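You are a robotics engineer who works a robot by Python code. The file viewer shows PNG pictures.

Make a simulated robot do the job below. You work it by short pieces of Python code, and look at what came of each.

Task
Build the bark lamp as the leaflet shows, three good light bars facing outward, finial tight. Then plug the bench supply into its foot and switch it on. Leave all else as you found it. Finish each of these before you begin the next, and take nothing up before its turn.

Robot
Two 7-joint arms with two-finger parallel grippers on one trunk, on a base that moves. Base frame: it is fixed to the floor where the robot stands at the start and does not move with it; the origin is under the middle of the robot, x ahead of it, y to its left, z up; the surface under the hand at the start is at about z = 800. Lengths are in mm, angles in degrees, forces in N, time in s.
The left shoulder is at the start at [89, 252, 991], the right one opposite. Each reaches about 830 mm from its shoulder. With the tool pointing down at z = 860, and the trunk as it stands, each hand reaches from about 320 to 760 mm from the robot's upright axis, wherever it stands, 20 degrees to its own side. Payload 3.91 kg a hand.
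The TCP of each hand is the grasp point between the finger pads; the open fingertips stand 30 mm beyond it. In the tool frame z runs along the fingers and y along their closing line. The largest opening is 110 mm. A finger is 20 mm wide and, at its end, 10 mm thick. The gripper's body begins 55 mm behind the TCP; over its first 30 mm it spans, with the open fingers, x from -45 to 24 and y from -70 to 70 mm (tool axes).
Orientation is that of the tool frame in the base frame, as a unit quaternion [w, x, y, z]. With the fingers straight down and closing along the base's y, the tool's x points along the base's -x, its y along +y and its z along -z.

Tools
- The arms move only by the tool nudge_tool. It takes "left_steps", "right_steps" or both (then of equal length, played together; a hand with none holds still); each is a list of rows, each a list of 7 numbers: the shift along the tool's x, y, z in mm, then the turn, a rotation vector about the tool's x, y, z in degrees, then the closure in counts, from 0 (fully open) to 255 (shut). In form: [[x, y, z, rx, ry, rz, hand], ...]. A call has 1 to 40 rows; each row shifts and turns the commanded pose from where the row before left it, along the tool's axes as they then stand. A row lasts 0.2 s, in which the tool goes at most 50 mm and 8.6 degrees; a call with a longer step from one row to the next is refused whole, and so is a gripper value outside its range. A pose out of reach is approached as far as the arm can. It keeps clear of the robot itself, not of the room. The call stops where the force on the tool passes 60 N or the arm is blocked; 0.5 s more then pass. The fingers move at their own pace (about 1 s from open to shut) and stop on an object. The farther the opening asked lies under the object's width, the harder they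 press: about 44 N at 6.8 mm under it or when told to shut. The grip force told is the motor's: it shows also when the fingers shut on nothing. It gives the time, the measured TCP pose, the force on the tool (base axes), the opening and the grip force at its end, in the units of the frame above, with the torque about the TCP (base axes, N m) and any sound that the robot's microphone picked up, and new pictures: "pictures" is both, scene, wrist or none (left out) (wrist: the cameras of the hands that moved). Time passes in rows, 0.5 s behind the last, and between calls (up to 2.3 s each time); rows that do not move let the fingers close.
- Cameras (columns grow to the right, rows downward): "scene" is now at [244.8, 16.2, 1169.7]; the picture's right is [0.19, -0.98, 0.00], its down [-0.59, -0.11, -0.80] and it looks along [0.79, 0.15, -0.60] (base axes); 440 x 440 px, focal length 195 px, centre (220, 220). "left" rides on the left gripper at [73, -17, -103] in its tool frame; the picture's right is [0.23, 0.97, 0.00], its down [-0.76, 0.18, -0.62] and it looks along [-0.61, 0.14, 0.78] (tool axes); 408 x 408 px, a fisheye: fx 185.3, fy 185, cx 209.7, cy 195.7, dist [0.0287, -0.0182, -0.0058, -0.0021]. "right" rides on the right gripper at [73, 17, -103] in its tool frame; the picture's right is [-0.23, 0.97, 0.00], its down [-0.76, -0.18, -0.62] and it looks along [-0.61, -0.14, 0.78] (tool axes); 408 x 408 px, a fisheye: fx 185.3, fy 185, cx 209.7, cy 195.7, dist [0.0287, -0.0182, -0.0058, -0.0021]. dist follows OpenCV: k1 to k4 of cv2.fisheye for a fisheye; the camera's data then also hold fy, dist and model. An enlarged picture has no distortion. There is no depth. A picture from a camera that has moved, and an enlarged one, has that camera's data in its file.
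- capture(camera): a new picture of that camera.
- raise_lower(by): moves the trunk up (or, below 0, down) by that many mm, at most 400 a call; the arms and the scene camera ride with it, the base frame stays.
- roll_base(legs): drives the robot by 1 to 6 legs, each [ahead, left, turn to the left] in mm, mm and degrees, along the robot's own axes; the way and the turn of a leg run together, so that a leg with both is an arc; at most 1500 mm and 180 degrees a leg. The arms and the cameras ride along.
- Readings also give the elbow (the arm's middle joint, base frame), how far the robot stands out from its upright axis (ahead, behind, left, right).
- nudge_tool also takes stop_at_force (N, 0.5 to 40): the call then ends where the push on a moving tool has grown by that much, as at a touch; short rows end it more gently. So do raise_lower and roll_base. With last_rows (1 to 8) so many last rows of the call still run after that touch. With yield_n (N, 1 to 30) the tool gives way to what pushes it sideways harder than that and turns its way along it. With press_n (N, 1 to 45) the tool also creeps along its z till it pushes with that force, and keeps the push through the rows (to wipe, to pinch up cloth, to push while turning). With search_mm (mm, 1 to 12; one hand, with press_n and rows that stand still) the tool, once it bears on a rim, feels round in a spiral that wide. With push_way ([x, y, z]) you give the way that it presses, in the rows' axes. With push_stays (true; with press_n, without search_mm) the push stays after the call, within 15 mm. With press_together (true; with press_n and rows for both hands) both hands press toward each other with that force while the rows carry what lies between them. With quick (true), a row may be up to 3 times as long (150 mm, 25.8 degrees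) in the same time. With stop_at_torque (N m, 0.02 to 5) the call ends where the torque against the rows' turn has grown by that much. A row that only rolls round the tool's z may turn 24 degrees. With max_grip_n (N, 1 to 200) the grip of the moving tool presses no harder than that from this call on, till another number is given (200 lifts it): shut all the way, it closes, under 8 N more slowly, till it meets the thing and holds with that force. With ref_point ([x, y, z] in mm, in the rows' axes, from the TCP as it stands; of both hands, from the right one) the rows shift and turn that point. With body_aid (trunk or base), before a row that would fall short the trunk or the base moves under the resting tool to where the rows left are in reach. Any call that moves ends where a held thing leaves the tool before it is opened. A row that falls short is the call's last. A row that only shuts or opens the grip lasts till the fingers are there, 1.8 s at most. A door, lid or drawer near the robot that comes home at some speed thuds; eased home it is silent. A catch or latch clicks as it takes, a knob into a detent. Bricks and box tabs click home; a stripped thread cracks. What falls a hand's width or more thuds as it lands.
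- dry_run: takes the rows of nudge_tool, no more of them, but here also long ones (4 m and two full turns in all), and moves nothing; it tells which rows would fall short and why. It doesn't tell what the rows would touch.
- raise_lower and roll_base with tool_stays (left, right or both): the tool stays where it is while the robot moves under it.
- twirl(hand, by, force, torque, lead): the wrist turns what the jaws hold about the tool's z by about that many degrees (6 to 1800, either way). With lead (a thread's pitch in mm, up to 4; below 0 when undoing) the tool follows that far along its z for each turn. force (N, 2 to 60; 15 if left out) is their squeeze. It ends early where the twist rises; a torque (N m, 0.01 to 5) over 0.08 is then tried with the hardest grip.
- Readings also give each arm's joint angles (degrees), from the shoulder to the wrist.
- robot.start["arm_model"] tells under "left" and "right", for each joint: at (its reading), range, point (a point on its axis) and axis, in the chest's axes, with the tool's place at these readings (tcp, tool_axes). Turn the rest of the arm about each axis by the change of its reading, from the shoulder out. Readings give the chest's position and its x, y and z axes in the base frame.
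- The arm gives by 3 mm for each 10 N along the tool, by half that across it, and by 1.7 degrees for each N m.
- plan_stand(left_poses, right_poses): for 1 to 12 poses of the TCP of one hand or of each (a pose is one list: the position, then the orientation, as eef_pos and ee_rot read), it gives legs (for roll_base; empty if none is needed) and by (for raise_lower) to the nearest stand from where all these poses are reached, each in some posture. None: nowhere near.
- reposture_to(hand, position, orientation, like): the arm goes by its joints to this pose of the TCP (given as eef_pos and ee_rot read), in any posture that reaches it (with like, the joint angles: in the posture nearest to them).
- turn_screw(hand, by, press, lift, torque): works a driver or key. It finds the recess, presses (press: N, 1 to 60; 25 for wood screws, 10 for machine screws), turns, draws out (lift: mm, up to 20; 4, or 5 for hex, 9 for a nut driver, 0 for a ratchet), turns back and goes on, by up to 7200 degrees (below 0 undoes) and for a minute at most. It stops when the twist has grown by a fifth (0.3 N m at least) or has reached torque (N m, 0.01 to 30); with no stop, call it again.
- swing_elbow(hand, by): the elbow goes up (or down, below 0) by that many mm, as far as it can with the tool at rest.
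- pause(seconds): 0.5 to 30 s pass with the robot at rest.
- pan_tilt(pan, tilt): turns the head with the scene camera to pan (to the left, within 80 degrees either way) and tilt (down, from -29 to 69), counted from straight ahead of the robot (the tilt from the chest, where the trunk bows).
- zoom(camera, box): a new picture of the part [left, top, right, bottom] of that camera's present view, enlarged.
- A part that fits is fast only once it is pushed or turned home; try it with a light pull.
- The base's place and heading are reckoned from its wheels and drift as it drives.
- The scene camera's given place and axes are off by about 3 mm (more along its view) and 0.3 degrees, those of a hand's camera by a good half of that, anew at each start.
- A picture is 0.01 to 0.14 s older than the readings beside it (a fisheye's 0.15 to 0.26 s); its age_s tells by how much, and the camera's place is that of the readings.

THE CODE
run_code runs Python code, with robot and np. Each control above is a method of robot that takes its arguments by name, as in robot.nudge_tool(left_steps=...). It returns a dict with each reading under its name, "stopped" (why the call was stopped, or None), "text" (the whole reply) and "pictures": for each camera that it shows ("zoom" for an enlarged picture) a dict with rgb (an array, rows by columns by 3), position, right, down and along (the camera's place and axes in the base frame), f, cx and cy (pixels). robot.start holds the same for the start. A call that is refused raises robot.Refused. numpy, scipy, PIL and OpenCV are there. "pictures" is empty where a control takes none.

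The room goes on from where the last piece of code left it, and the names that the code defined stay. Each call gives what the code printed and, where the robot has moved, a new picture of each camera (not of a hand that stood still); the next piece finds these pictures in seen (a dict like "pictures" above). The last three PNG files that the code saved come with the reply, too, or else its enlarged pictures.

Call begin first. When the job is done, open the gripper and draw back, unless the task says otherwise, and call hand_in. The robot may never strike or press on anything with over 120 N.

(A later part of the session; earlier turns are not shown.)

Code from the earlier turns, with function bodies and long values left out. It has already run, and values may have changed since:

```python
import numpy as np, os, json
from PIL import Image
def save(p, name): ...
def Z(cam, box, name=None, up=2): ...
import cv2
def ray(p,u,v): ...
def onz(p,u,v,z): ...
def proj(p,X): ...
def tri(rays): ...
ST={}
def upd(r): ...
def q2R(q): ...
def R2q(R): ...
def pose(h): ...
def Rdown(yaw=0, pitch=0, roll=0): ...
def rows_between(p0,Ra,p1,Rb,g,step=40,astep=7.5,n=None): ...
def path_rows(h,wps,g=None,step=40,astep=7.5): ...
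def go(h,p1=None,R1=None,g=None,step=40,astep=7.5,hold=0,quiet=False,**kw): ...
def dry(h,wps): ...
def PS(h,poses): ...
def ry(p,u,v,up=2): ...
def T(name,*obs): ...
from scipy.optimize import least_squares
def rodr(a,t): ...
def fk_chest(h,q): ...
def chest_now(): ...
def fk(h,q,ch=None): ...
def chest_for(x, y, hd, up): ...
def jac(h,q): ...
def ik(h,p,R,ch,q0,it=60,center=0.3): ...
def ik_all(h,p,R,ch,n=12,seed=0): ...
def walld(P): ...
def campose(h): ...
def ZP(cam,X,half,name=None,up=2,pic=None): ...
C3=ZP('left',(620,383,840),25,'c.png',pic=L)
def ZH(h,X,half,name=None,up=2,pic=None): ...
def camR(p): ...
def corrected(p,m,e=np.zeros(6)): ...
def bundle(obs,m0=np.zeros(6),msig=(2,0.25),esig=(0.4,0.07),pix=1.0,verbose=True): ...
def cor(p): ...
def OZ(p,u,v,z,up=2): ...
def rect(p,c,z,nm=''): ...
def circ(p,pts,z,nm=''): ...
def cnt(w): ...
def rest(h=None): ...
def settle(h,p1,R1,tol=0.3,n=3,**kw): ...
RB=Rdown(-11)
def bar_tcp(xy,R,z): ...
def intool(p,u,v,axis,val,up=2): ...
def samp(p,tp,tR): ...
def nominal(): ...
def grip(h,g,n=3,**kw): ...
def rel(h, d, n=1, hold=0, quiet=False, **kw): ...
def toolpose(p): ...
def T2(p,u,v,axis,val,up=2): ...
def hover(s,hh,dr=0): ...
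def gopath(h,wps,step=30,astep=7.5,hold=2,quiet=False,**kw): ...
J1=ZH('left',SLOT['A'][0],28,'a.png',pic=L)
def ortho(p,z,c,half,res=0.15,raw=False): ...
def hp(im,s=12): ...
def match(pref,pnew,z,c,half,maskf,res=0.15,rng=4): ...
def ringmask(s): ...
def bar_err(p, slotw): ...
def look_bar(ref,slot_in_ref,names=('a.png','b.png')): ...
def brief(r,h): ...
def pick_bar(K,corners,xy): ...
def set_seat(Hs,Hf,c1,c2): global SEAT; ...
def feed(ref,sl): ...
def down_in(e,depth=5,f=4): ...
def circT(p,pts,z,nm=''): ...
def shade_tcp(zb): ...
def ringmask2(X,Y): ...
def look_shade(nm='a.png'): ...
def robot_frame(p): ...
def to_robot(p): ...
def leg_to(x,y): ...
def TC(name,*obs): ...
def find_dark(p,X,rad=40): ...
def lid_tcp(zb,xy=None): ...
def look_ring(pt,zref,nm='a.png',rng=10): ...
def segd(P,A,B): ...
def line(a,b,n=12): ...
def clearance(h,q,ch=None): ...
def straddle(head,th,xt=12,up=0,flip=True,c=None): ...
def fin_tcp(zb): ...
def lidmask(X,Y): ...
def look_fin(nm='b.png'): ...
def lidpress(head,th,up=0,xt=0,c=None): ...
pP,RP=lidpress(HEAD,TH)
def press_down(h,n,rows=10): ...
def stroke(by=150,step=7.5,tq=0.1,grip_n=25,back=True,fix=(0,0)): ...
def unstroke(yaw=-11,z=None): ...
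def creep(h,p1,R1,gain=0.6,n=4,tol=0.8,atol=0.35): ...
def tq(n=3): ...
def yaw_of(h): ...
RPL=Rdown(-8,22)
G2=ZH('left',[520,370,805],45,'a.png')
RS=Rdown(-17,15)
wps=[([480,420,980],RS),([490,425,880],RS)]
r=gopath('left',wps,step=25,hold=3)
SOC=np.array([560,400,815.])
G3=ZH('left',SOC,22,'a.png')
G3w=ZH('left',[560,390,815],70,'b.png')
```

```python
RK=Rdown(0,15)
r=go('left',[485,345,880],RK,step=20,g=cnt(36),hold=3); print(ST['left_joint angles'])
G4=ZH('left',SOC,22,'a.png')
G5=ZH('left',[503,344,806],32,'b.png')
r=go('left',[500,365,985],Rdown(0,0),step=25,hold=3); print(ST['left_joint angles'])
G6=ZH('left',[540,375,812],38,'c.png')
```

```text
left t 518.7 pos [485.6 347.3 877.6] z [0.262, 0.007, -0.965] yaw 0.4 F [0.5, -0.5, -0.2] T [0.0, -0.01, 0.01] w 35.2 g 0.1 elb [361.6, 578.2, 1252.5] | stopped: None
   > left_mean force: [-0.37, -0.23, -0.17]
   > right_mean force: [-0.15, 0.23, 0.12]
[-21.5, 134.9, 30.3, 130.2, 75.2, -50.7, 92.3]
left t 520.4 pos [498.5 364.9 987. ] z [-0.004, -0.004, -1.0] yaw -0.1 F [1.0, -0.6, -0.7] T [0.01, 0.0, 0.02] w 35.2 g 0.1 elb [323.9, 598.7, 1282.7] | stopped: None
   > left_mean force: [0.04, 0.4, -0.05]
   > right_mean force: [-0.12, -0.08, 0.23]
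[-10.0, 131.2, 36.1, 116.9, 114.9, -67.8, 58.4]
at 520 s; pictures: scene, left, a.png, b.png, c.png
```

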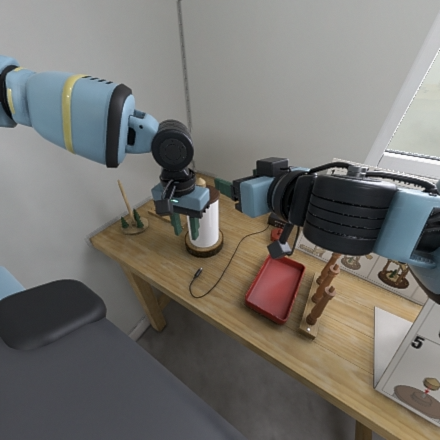

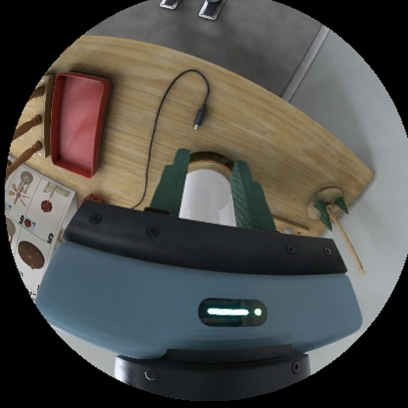

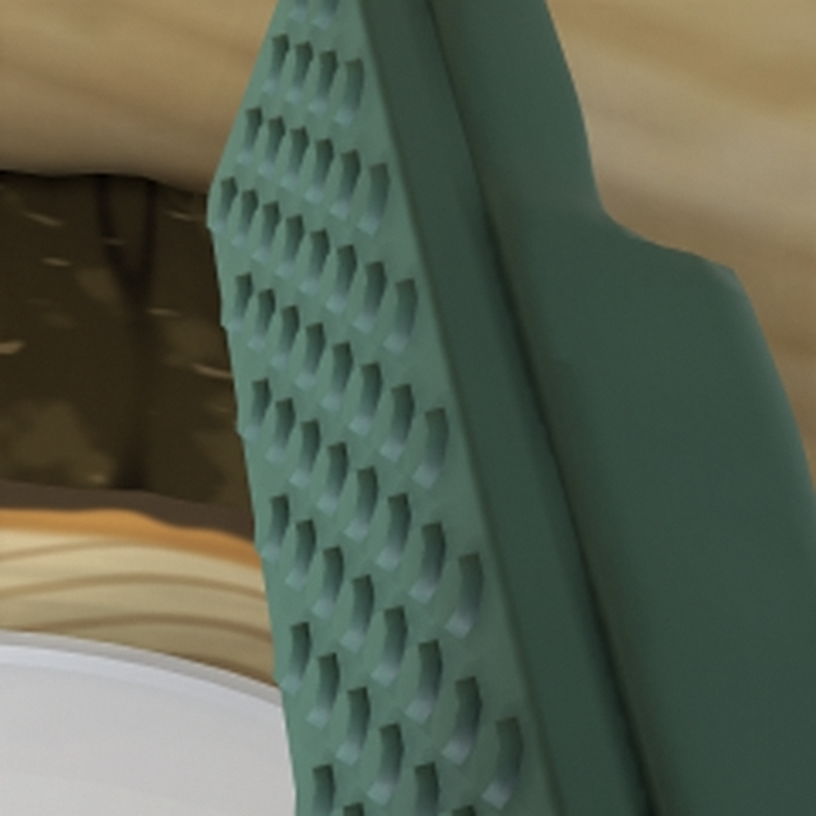

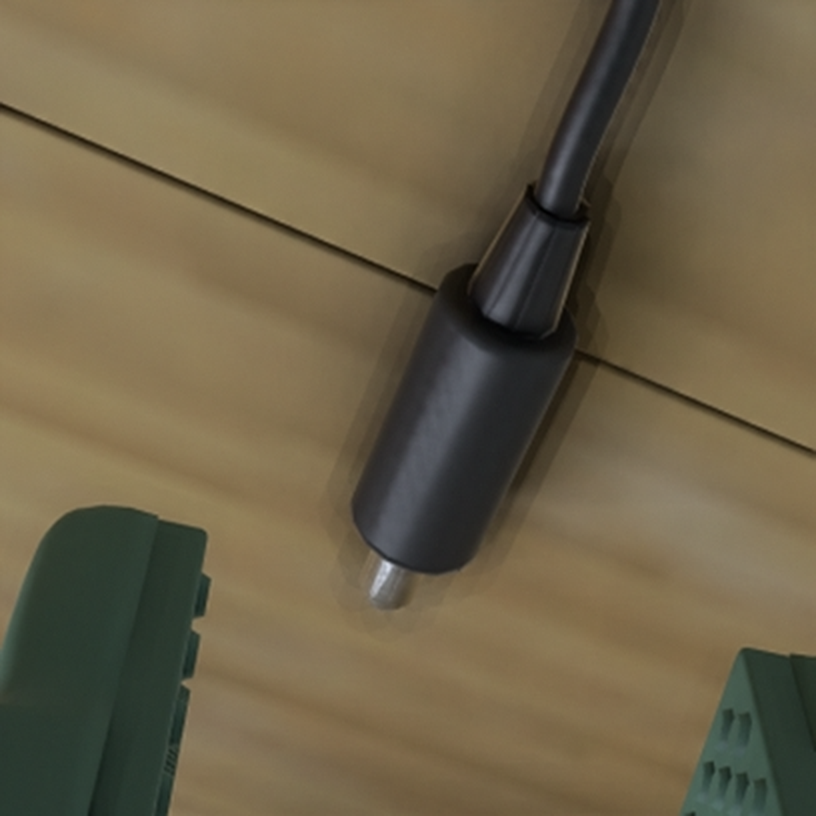

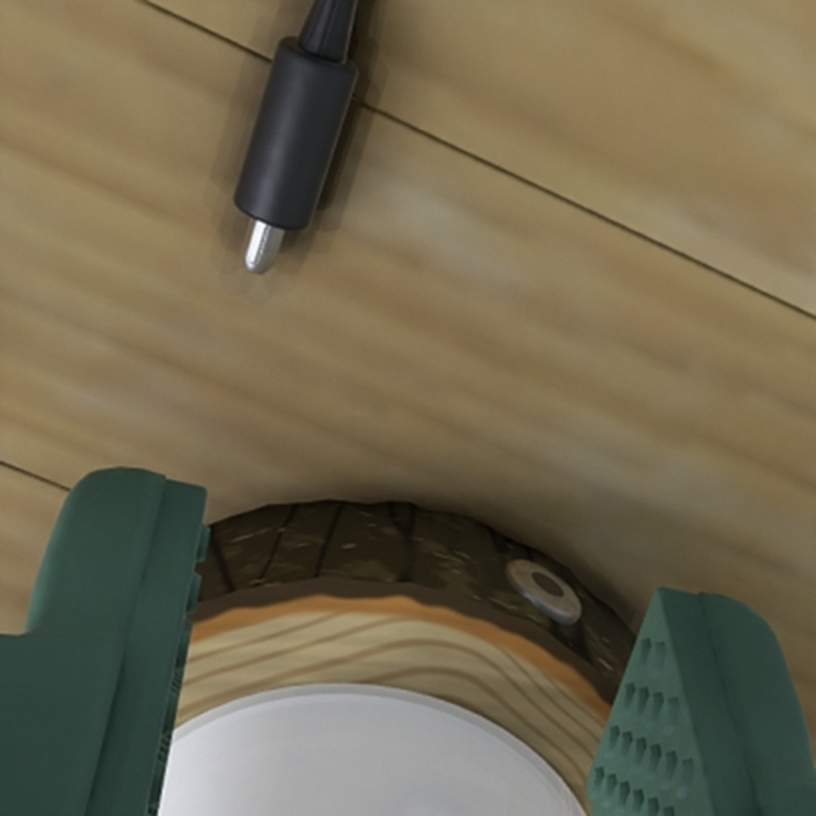

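```python
SOC=TC('socket',(G3,482,408),(G6,547,584))
TC('plug tip',(G6,256,268),(G3w,216,279),(G5,386,601))
zp=806.7
for p,(a,b,c,d) in ((G5,((437,294),(353,503),(577,345),(475,555))),(G6,((275,52),(235,200),(357,72),(310,222))),(G3w,((145,150),(176,247),(213,143),(236,243)))):
    A,B,C,D=[OZ(p,*x,zp) for x in (a,b,c,d)]; r_,f_=(A+C)/2,(B+D)/2; dv=f_-r_
    print('rear',r_,'front',f_,'heading %.1f'%np.degrees(np.arctan2(dv[1],dv[0])),'len %.1f'%np.linalg.norm(dv),'w %.1f'%np.linalg.norm(A-C))
print('tip',OZ(G6,255,272,zp),OZ(G2,347,481,zp),'front',OZ(G2,350,447,zp),'rear',OZ(G2,355,347,zp))
cs,_=circ(G6,[(165,740),(230,700),(340,683),(450,700),(540,750),(585,812)],832,'shade bottom')
cs2,_=circ(G3w,[(365,520),(440,515),(530,537),(590,580),(614,635)],832,'shade bottom')
for c in (cs,cs2): print('radial',np.degrees(np.arctan2(*(c-SOC[:2])[::-1])),np.linalg.norm(c-SOC[:2]))
# flange seen from above (J1 etc.): its face direction against slot A
for p,a,b in((J1,(445,17),(567,55)),(C3,(427,35),(513,62))):
    A,B=OZ(p,*a,815),OZ(p,*b,815); m=(A+B)/2; print(A,B,'normal %.1f'%(np.degrees(np.arctan2(*(B-A)[1::-1]))-90),'radial %.1f'%np.degrees(np.arctan2(381.2-m[1],625.2-m[0])))
# flange ellipse in G3 on a vertical plane
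def onplane(p,u,v,P0,n):
    o,d=ry(cor(p),u,v); return o+d*((P0-o)@n)/(d@n)
for hd in (-12,-16,-20,-24):
    n=np.array([np.cos(np.radians(hd)),np.sin(np.radians(hd)),0]); t=np.array([-n[1],n[0],0])
    P=np.array([onplane(G3,u,v,SOC,n)-SOC for u,v in[(428,400),(537,415),(478,367),(487,449),(440,378),(522,383),(445,434),(523,440)]]); print(hd,np.linalg.norm(P,axis=1))
```

```text
socket [560.75 402.54 813.97] [0.85, 0.85]
plug tip [523.33 345.08 805.17] [0.71, 0.62, 0.41]
rear [491.06 348.02 806.7 ] front [513.67 345.41 806.7 ] heading -6.6 len 22.8 w 12.2
rear [491.42 348.15 806.7 ] front [513.22 345.81 806.7 ] heading -6.1 len 21.9 w 12.0
rear [491.19 350.61 806.7 ] front [513.62 347.51 806.7 ] heading -7.9 len 22.6 w 13.7
tip [522.77 344.81 806.7 ] [522.01 344.96 806.7 ] front [513.27 346.31 806.7 ] rear [489.08 349.02 806.7 ]
shade bottom [620.62 381.07] r 45.94 res [-0.1  0.4 -0.4 -0.1  0.4 -0.2]
shade bottom [620.78 382.67] r 47.57 res [-0.6  0.8  0.4 -1.3  0.6]
radial -19.73094423624363 63.6107041288289
radial -18.313977779667066 63.23836052519178
[558.18 386.97 815.  ] [561.27 401.23 815.  ] normal -12.2 radial -11.1
[559.1  386.71 815.  ] [561.9  401.85 815.  ] normal -10.5 radial -11.4
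-12 [3.27 4.79 3.33 4.63 3.12 4.14 3.9  5.01]
-16 [3.31 4.79 3.33 4.55 3.04 4.28 4.   4.89]
-20 [3.38 4.83 3.34 4.47 2.97 4.44 4.1  4.78]
-24 [3.48 4.91 3.34 4.39 2.92 4.62 4.2  4.7 ]
at 520 s; pictures: none, as the robot has not moved
```

```python
PH=-6.5; RK=Rdown(PH,12)
PF=np.array([513.6,345.7,806.6]); pd=np.array([np.cos(np.radians(PH)),np.sin(np.radians(PH)),0])
tipc=PF-14*pd; tipc[2]=803.6
pK=tipc-RK.apply([0,0,30]); print(pK)
dry('left',[(pK+[0,0,60],RK),(pK-[0,0,3],RK)])
r=go('left',pK+[0,0,50],RK,step=25,g=cnt(30),hold=0,quiet=True)
r=go('left',pK+[0,0,16],RK,step=7,hold=3); print(ST['left_joint angles'])
G7=ZH('left',PF-10*pd,38,'a.png'); print(toolpose(G7)[0])
ZP('scene',PF,22,'b.png');
```

```text
[493.49 347.99 832.94]
every row is in reach
left t 523.5 pos [492.6 347.3 850.8] z [0.211, -0.028, -0.977] yaw -6.5 F [-0.3, -0.2, -0.4] T [-0.01, 0.0, -0.01] w 30.1 g 0.0 elb [375.2, 587.1, 1223.5] | stopped: None
   > left_mean force: [-0.12, 0.03, -0.2]
   > right_mean force: [-0.16, -0.05, 0.04]
[-28.4, 132.6, 32.8, 125.9, 75.5, -49.1, 81.1]
[491.49 346.93 850.3 ]
at 524 s; pictures: scene, left, a.png, b.png
```

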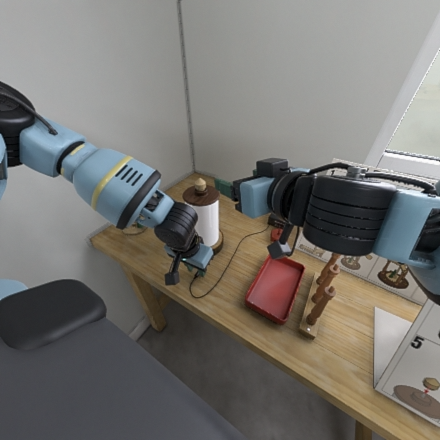

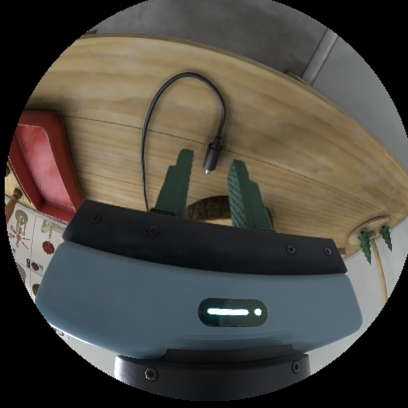

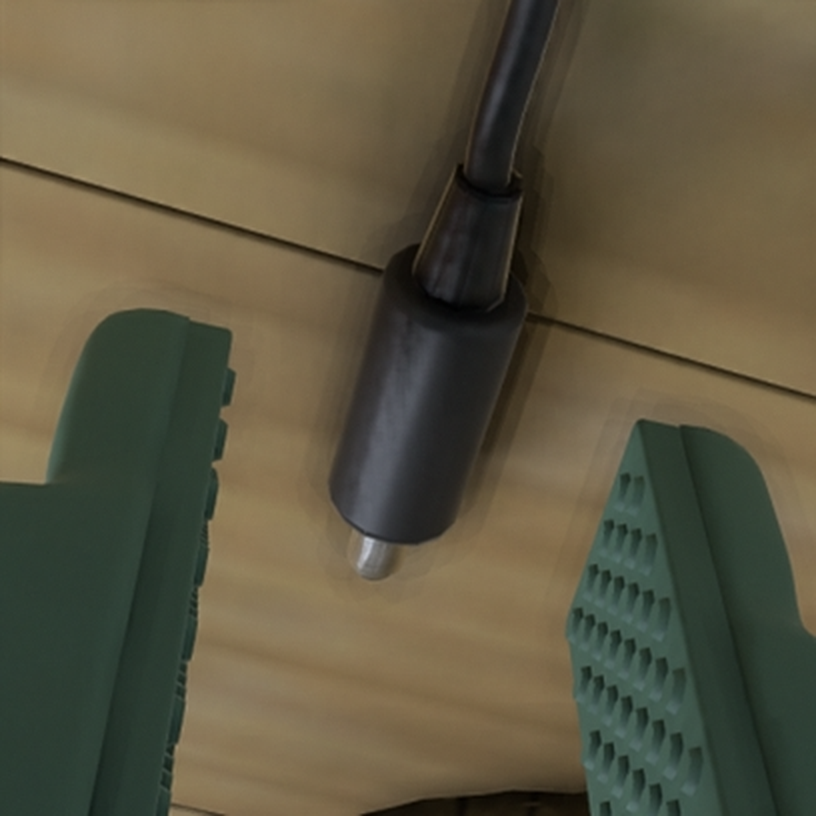

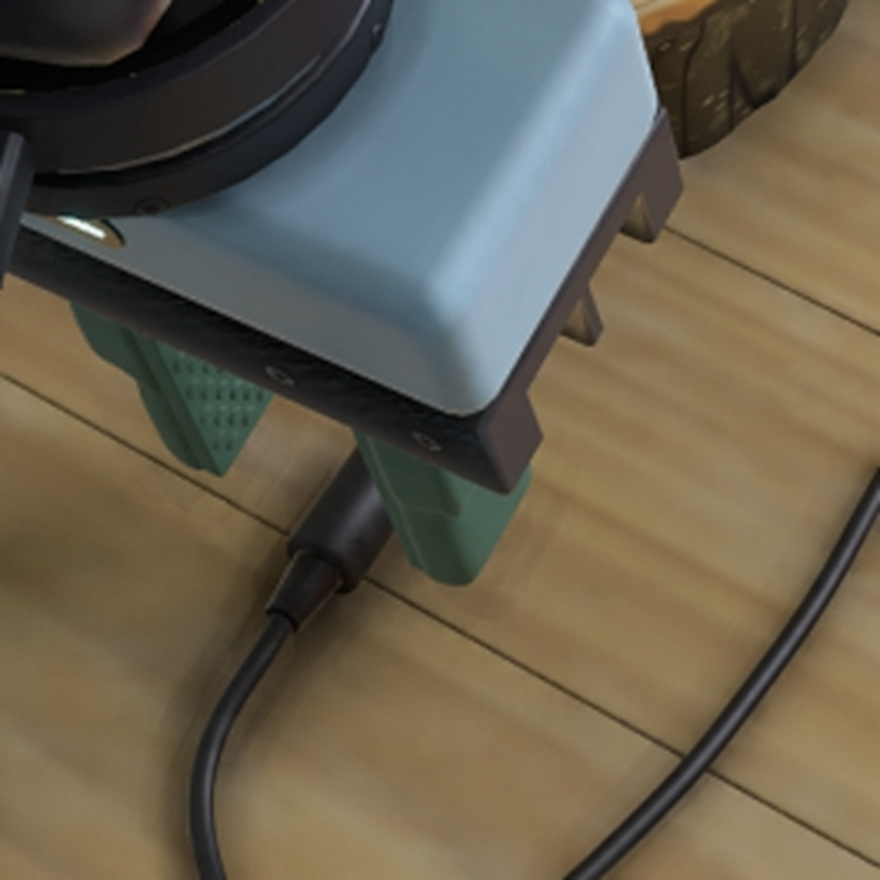

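```python
A,B,C,D=[OZ(G7,*x,806.6) for x in ((385,272),(330,485),(528,310),(455,522))]; r_,f_=(A+C)/2,(B+D)/2; print(r_,f_,np.degrees(np.arctan2(*(f_-r_)[1::-1])))
tp,_=toolpose(G7); p,R=pose('left')
want=pK+((r_+f_)/2-np.array([502.4,346.8,806.6])); print(want)
tgt=want+(p-tp)*0.7
r=go('left',tgt+[0,0,5],RK,step=4,hold=2,stop_at_force=3)
r=rel('left',[0,0,-9],n=12,stop_at_force=2.5)
G8=ZH('left',PF-10*pd,38,'a.png'); print(toolpose(G8)[0])
```

```text
[489.71 348.07 806.6 ] [513.01 345.39 806.6 ] -6.5412127547435155
[492.45 347.92 832.94]
left t 524.9 pos [493.6 347.1 838.3] z [0.206, -0.019, -0.978] yaw -6.2 F [-0.2, 0.2, 0.8] T [0.03, 0.04, -0.03] w 30.1 g 0.1 elb [377.7, 575.0, 1219.7] | stopped: None
   > left_mean force: [-0.39, -0.26, 0.09]
   > right_mean force: [-0.53, -0.05, 0.0]
left t 527.8 pos [491.5 347.9 832.2] z [0.206, -0.019, -0.978] yaw -6.2 F [-0.3, -0.7, 0.1] T [-0.02, -0.01, -0.04] w 30.1 g 0.0 elb [379.9, 579.4, 1213.3] | stopped: stopped in row 12 (left hand): the force on the tool changed by as much as was asked; the commanded pose now lies on the row's line, as far along as the tool got
[492.54 346.55 831.63]
at 528 s; pictures: scene, left, a.png
```

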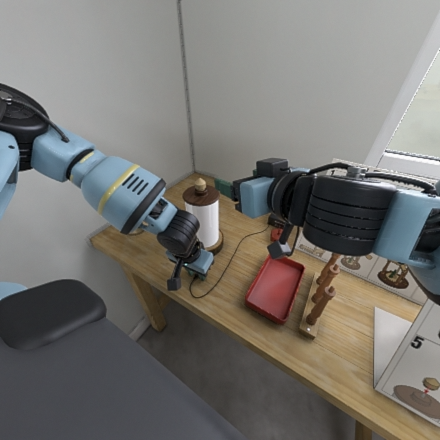

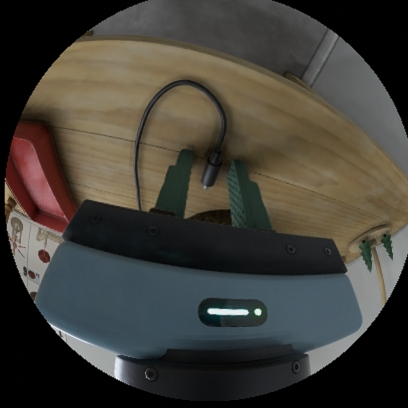

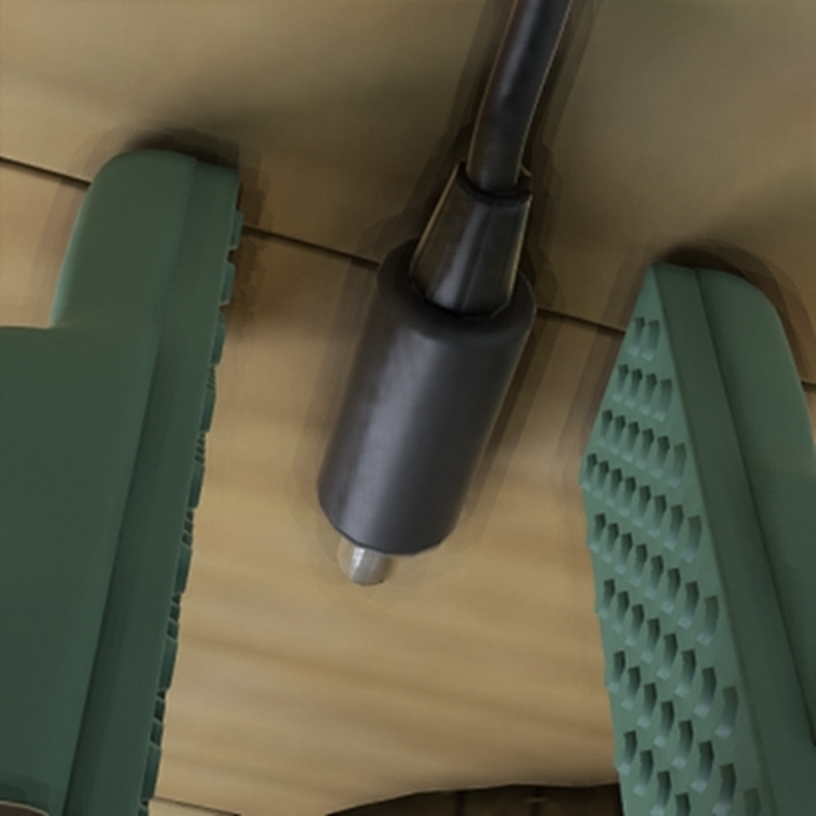

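```python
r=grip('left',255,n=5)
G9=ZH('left',PF-10*pd,38,'a.png'); print(toolpose(G9)[0])
r=rel('left',[0,0,12],n=4,hold=3)
G10=ZH('left',PF-10*pd+[0,0,12],38,'b.png')
```

```text
left t 529.1 pos [491.5 347.9 832.2] z [0.206, -0.019, -0.978] yaw -6.2 F [-0.5, -0.4, -0.2] T [0.03, 0.0, 0.02] w 10.7 g 44.3 elb [379.9, 579.4, 1213.3] | stopped: None
   > left_mean force: [0.01, -0.01, 0.06]
   > right_mean force: [0.0, -0.19, 0.12]
[492.53 346.55 831.62]
left t 530.6 pos [493.4 348.3 844.1] z [0.206, -0.019, -0.978] yaw -6.2 F [-0.6, 0.1, -0.8] T [0.0, 0.04, -0.02] w 10.7 g 44.5 elb [371.9, 580.6, 1220.6] | stopped: None
   > left_mean force: [-0.35, 0.3, 0.0]
   > right_mean force: [-0.08, -0.1, -0.17]
at 531 s; pictures: scene, left, a.png, b.png
```

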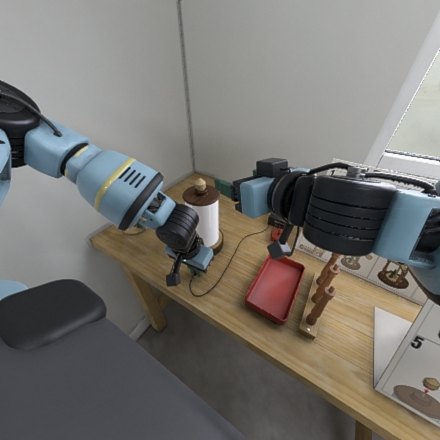

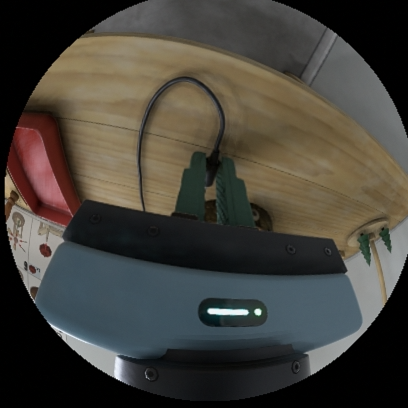

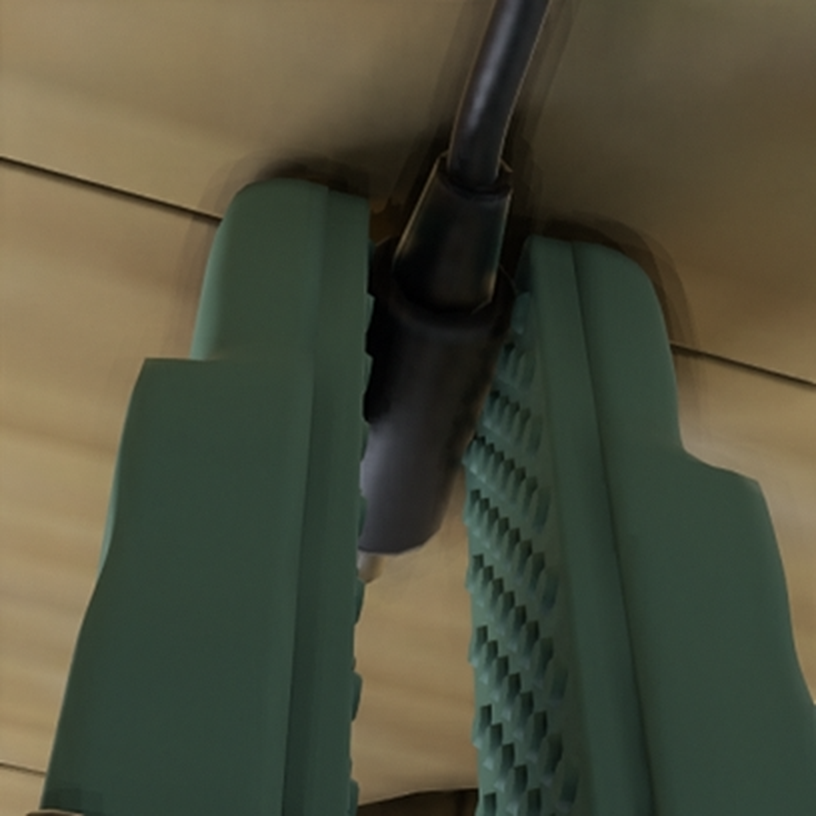

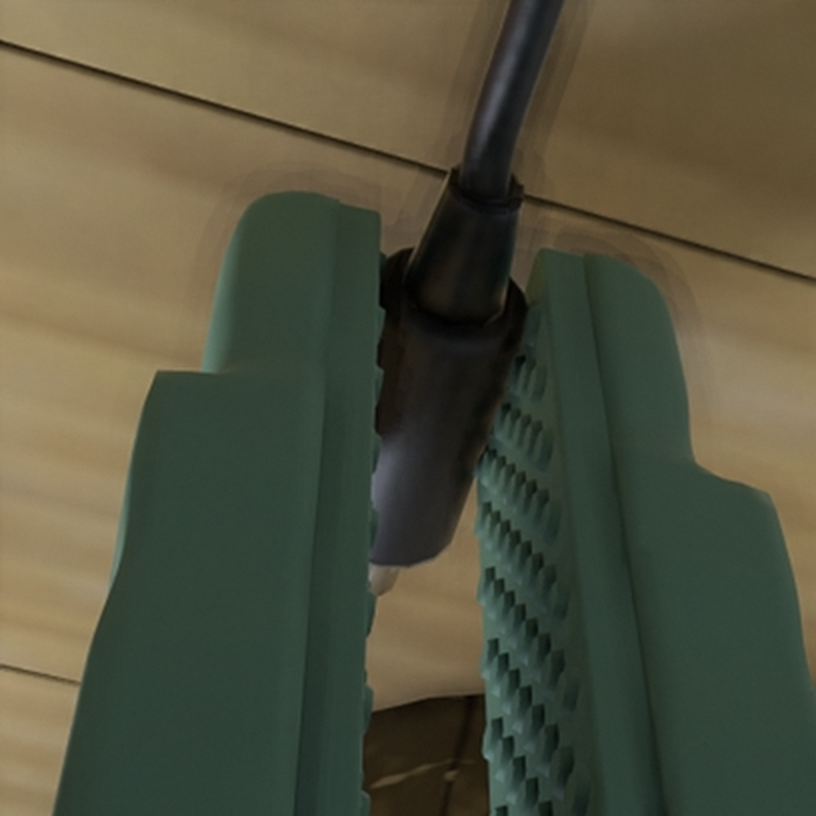

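```python
tp,tR=toolpose(G8); ztip=tp[2]-831.9+806.6
PT_=tR.inv().apply(OZ(G8,367,573,ztip)-tp); PFt=tR.inv().apply((OZ(G8,319,492,ztip)+OZ(G8,456,533,ztip))/2-tp); print(PT_,PFt)
PAX=Rdown(0,12).inv().apply([1,0,0]); 
PFRONT=np.array([PFt[0],-0.2,PFt[2]])+0.6*PAX; PTIP=PFRONT+9.3*PAX; print('front',PFRONT,'tip',PTIP)
SHD=-18.0; RS=Rdown(SHD,12); sd=np.array([np.cos(np.radians(SHD)),np.sin(np.radians(SHD)),0])
def plug_tcp(gap,soc=None): return (SOC if soc is None else soc)-gap*sd-RS.apply(PTIP)
print(plug_tcp(0))
RV=Rdown(65,45); pV=np.array([537,250,1045.])
dry('right',[(pV,RV)])
r=gopath('left',[(plug_tcp(30)+[0,-15,6],RS),(plug_tcp(18),RS)],step=12,hold=0,stop_at_force=5)
r=go('left',plug_tcp(6),RS,step=4,hold=2,stop_at_force=3); print(ST['left_joint angles'])
r=gopath('right',[(pV+[0,0,50],Rdown(58,55))],step=20,hold=0); print(ST['right_joint angles'],clearance('right',ST['right_joint angles']))
r=gopath('right',[(pV,RV)],step=20,hold=3); print(ST['right_joint angles'],clearance('right',ST['right_joint angles']))
I1=ZH('left',SOC-5*sd,25,'a.png')
I2=ZH('right',SOC-8*sd,16,'b.png')
```

```text
[-25.03   0.97  31.19] [-17.4    1.12  29.57]
front [-17.98  -0.2   29.69] tip [-27.08  -0.2   31.62]
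[529.36 412.95 839.27]
every row is in reach
left t 534.2 pos [510.5 418.5 840. ] z [0.201, -0.066, -0.977] yaw -17.9 F [0.5, -0.5, 0.0] T [0.0, 0.0, 0.01] w 10.7 g 43.5 elb [331.5, 636.6, 1209.4] | stopped: None
left t 535.5 pos [523.  413.9 838.1] z [0.201, -0.066, -0.977] yaw -17.9 F [0.2, 0.1, 0.1] T [0.01, -0.01, 0.0] w 10.7 g 44.0 elb [339.0, 627.6, 1211.5] | stopped: None
   > left_mean force: [0.11, -0.35, -0.24]
   > right_mean force: [0.02, -0.21, 0.05]
[-25.0, 124.2, 25.4, 118.5, 81.4, -43.7, 51.1]
right t 537.0 pos [ 536.8  250.2 1095.7] z [0.433, 0.693, -0.576] yaw 58.1 F [0.0, 0.6, -0.5] T [-0.01, 0.01, -0.04] w 76.2 g 0.1 elb [309.6, -143.3, 1282.8] | stopped: None
[150.7, 2.9, -112.0, 91.2, 103.2, -18.8, 23.7] {'posts': 126, 'leaf': 190, 'leaf2': 287, 'spindle': 396, 'bar': 372}
right t 538.3 pos [ 536.6  250.3 1044.4] z [0.296, 0.645, -0.705] yaw 65.2 F [-0.2, 0.2, 0.1] T [0.01, 0.03, 0.0] w 76.2 g 0.1 elb [335.9, -140.2, 1227.4] | stopped: None
   > left_mean force: [-0.1, -0.12, 0.1]
   > right_mean force: [0.09, 0.02, -0.05]
[139.6, 1.8, -105.1, 84.7, 110.5, -33.4, 3.3] {'posts': 100, 'leaf': 150, 'leaf2': 261, 'spindle': 389, 'bar': 358}
at 538 s; pictures: scene, right, left, a.png, b.png
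```

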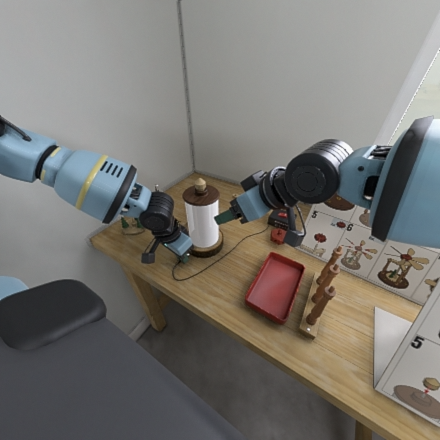

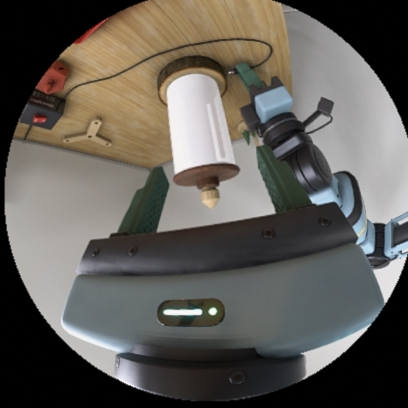

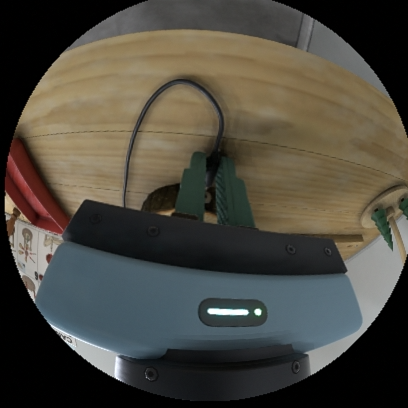

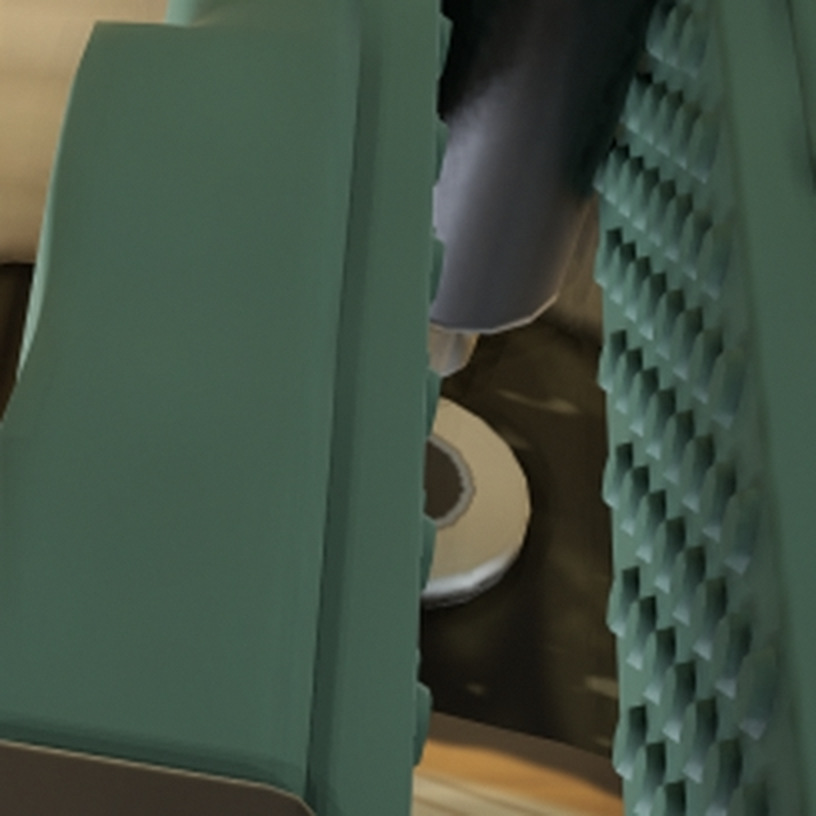

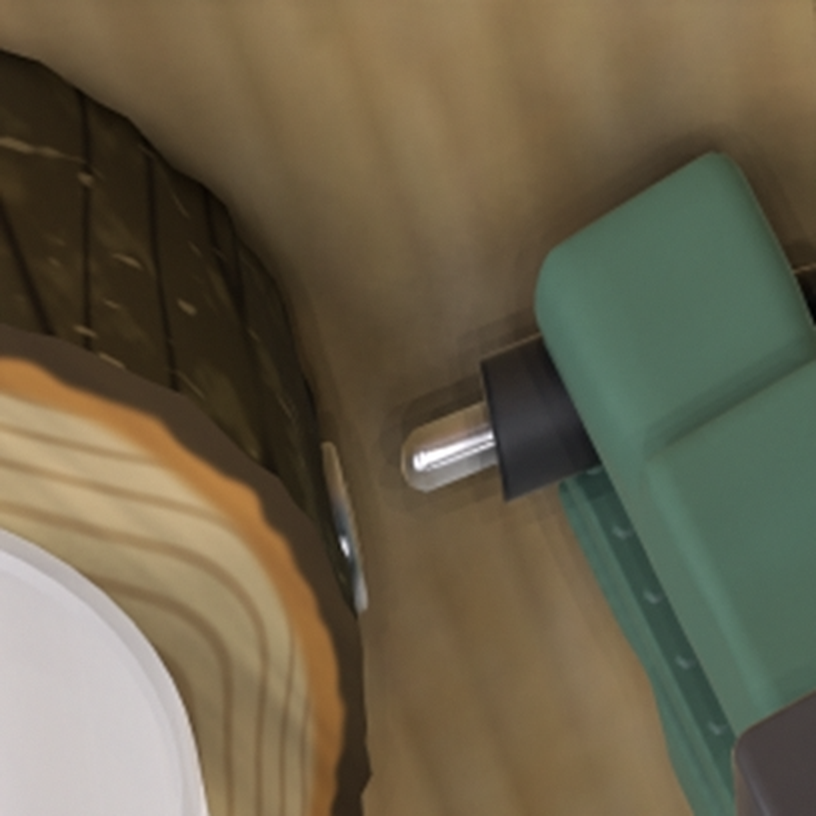

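```python
def up2(uv): return np.array(uv)*2+0.5
def plug_offset(IL,IR,flange_pts,hole_pts,tipR,socR,show=None):
    tp,tR=toolpose(IL); tip=tp+tR.apply(PTIP); cL=cor(IL)
    t=np.array([-sd[1],sd[0],0]); up=np.array([0,0,1.])
    # right camera: remove its common error by making the tip fall on its pixel
    offR=np.array(tipR)-up2(proj(IR,tip))
    def res(x):
        S=tip+x[0]*sd+x[1]*t+x[2]*up; out=[]
        for pts,rad in ((flange_pts,RFL),(hole_pts,RHO)):
            for u,v in pts: out.append(np.linalg.norm(onplane(IL,u,v,S,sd)-S)-rad)
        out+=list((up2(proj(IR,S))+offR-socR)/11.0*1.5)
        return out
    s=least_squares(res,[6,0,0]); print('socket - tip: along %.2f left %.2f up %.2f'%tuple(s.x),'res',np.round(s.fun,2),'offR',offR); return s.x
Pf=np.array([onplane(G3,u,v,SOC,sd)-SOC for u,v in[(379,400),(578,425),(468,337),(492,487),(400,357),(555,372),(410,458),(560,470)]]); print(np.linalg.norm(Pf,axis=1),Pf.mean(0))
Ph=np.array([onplane(G3,u,v,SOC,sd)-SOC for u,v in[(428,400),(537,415),(478,367),(487,449)]]); print(np.linalg.norm(Ph,axis=1),Ph.mean(0))
RFL=float(np.linalg.norm(Pf-Pf.mean(0),axis=1).mean()); RHO=float(np.linalg.norm(Ph-Ph.mean(0),axis=1).mean()); print(RFL,RHO)
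print('pin tip predicted in left picture',up2(proj(cor(I1),toolpose(I1)[0]+toolpose(I1)[1].apply(PTIP))))
x=plug_offset(I1,I2,[(441,397),(495,432),(529,500),(510,550),(470,577)],[(436,434),(474,485),(445,526)],(402,466),(349,524.5))
print('plug axis in right pic',up2(proj(I2,toolpose(I1)[0]+toolpose(I1)[1].apply(PTIP)))-up2(proj(I2,toolpose(I1)[0]+toolpose(I1)[1].apply(PFRONT))),np.array([402-493,466-431]))
```

```text
[6.98 7.89 6.12 7.96 6.32 7.28 7.65 8.42] [0.21 0.64 0.98]
[3.34 4.8  3.33 4.51] [0.24 0.73 0.46]
7.269076453682125 3.9504735168687994
pin tip predicted in left picture [414.15 378.62]
socket - tip: along 6.16 left 0.94 up 2.51 res [-0.05 -0.19 -0.15 -0.26 -0.28  0.47  0.02 -0.53  0.16 -0.87] offR [39.95 29.45]
plug axis in right pic [-88.59  34.76] [-91  35]
at 538 s; pictures: none, as the robot has not moved
```

```python
def overlay(p,circles,name,c=None):
    im=np.array(Image.fromarray(p['rgb']).resize((p['rgb'].shape[1]*2,p['rgb'].shape[0]*2),Image.LANCZOS)).copy(); c=c or cor(p)
    for (C,n,r,col) in circles:
        a=np.cross(n,[0,0,1.]); a/=np.linalg.norm(a); b=np.cross(n,a)
        for th in np.linspace(0,2*np.pi,48,endpoint=False):
            u,v=up2(proj(c,C+r*(np.cos(th)*a+np.sin(th)*b))); cv2.circle(im,(int(round(u)),int(round(v))),1,col,-1)
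    Image.fromarray(im).save(name)
tp,tR=toolpose(I1); ax=tR.apply(PAX); tip=tp+tR.apply(PTIP); t_=np.array([-sd[1],sd[0],0]); S=tip+x[0]*sd+x[1]*t_+[0,0,x[2]]
overlay(I1,[(tp+tR.apply(PFRONT),ax,6,(255,0,0)),(tip-1.5*ax,ax,2.75,(255,255,0)),(tip,ax,1.5,(255,255,0)),(S,sd,RFL,(0,255,0)),(S,sd,RHO,(0,255,0))],'a.png')
tp,tR=toolpose(G10); ax=tR.apply(PAX)
overlay(G10,[(tp+tR.apply(PFRONT),ax,6,(255,0,0)),(tp+tR.apply(PFRONT)-24.3*ax,ax,6,(255,0,0)),(tp+tR.apply(PTIP),ax,1.5,(255,255,0))],'b.png')
```

```text
at 538 s; pictures: a.png, b.png
```

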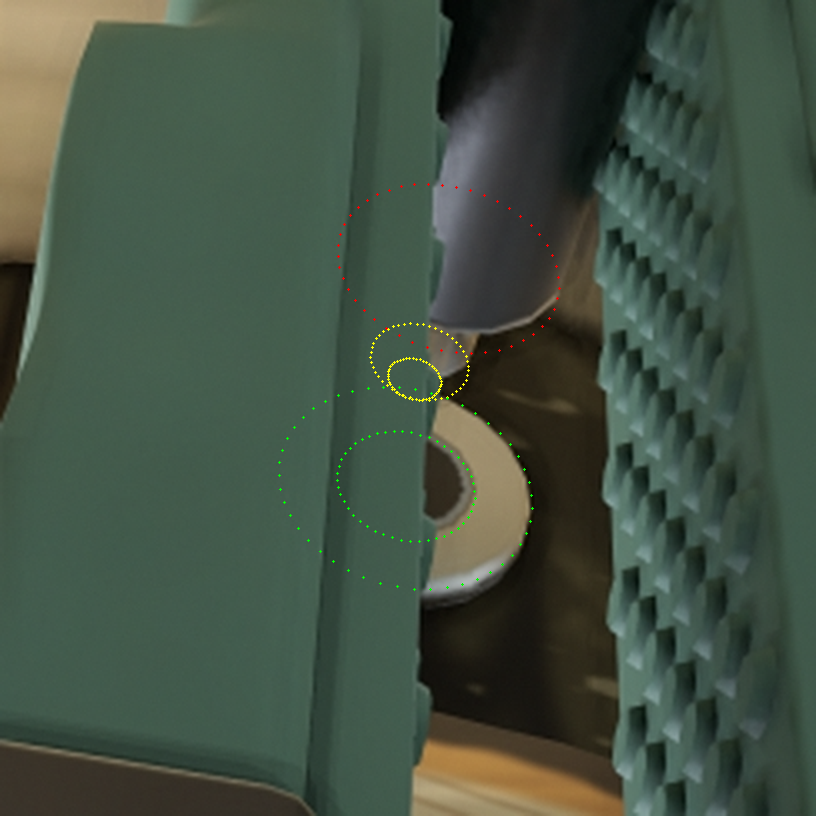

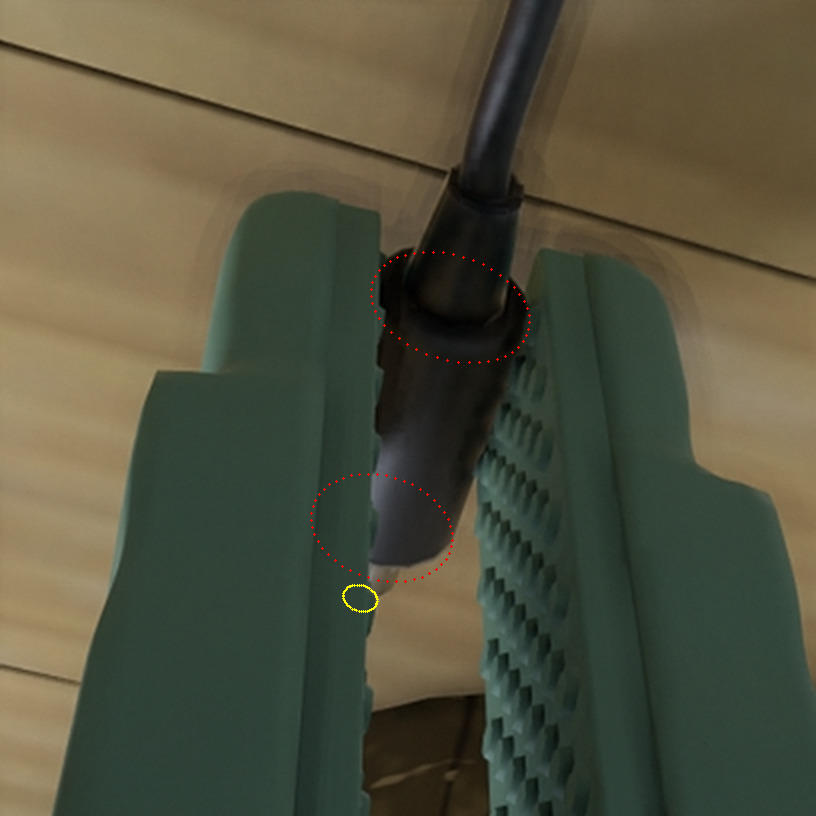

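```python
PFRONT=PFRONT-1.7*PAX; PTIP=PTIP-1.7*PAX
x=plug_offset(I1,I2,[(441,397),(495,432),(529,500),(510,550),(470,577)],[(436,434),(474,485),(445,526)],(402,466),(349,524.5))
d=(x[0]-2.5)*sd+x[1]*t_+[0,0,x[2]]
r=rel('left',d,n=2,hold=3)
I3=ZH('left',SOC-5*sd,25,'a.png')
I4=ZH('right',SOC-8*sd,16,'b.png')
```

```text
socket - tip: along 6.36 left 0.46 up 3.55 res [-0.28 -0.23  0.02  0.   -0.02  0.32  0.2  -0.23  0.   -0.06] offR [23.86 35.76]
left t 539.4 pos [528.5 412.9 841.1] z [0.193, -0.065, -0.979] yaw -18.3 F [0.1, 0.0, -0.1] T [-0.02, 0.03, 0.0] w 10.7 g 44.2 elb [345.9, 622.3, 1210.8] | stopped: None
   > left_mean force: [-0.05, -0.12, -0.42]
   > right_mean force: [-0.13, -0.15, -0.1]
at 539 s; pictures: scene, left, a.png, b.png
```

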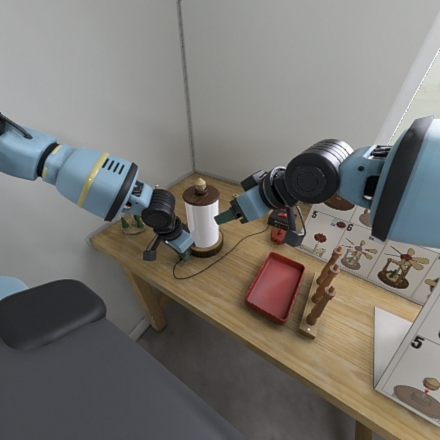

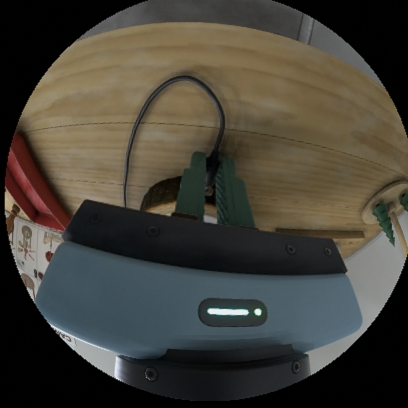

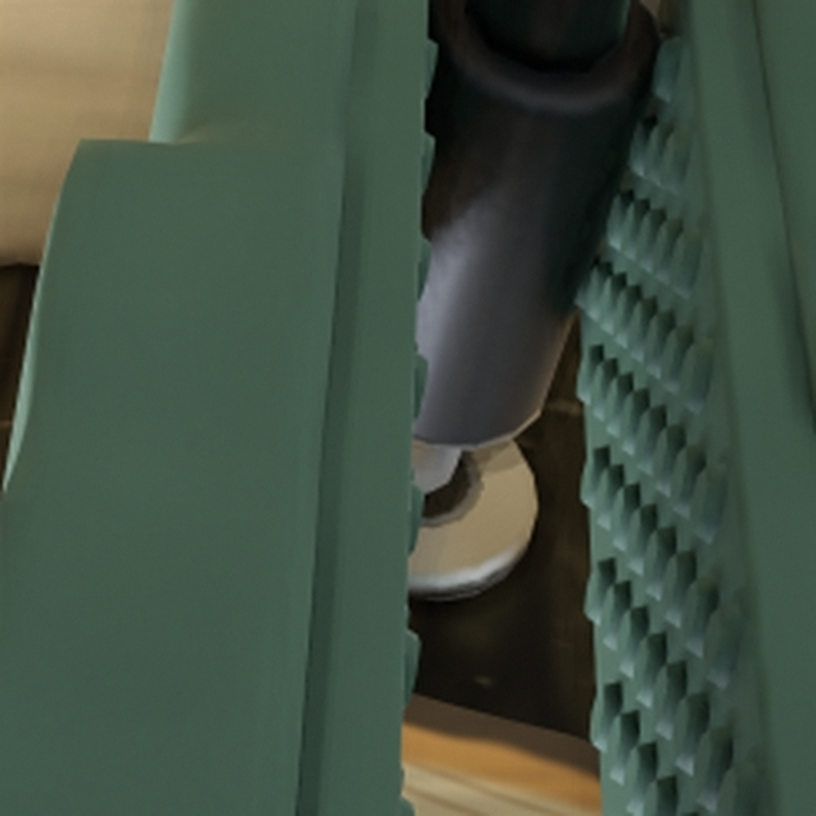

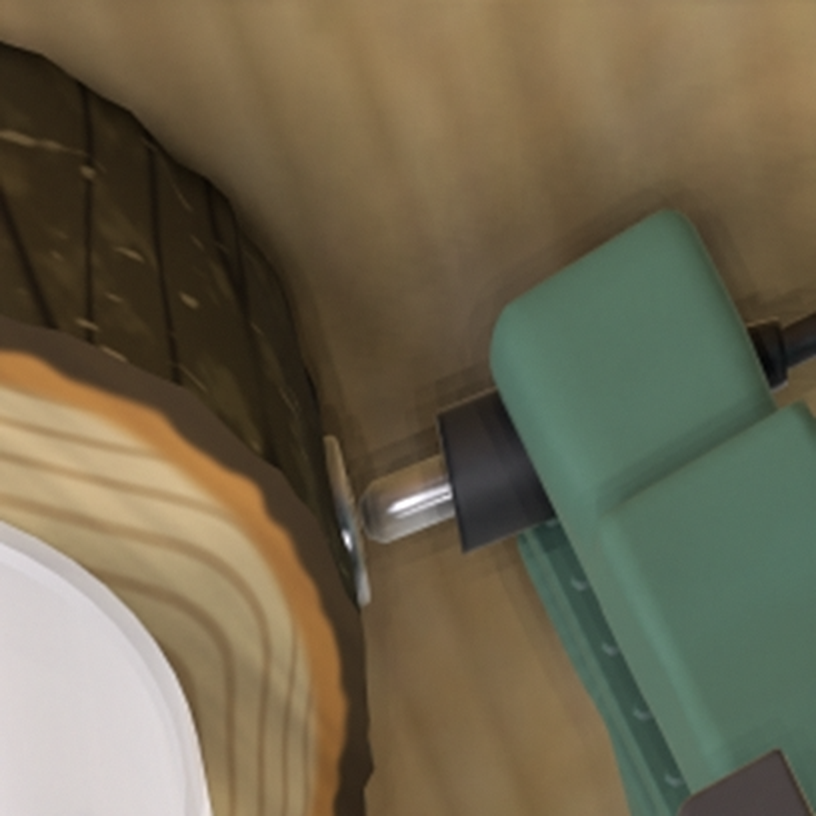

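```python
print(pose('left'), pose('right'))
print(SOC, sd, t_, PTIP, PFRONT, PAX)
I5=ZH('left',SOC-4*sd,16,'a.png')
I6=ZH('right',SOC-8*sd,16,'b.png')
```

```text
(array([528.5, 412.9, 841.1]), Rotation.from_matrix(array([[-0.93,  0.31,  0.19],
                            [ 0.31,  0.95, -0.07],
                            [-0.2 , -0.  , -0.98]]))) (array([ 536.6,  250.2, 1044.5]), Rotation.from_matrix(array([[-0.3 , -0.91,  0.3 ],
                            [-0.64,  0.42,  0.64],
                            [-0.71,  0.  , -0.7 ]])))
[560.75 402.54 813.97] [ 0.95 -0.31  0.  ] [0.31 0.95 0.  ] [-25.42  -0.2   31.27] [-16.32  -0.2   29.34] [-0.98  0.    0.21]
at 539 s; pictures: a.png, b.png
```

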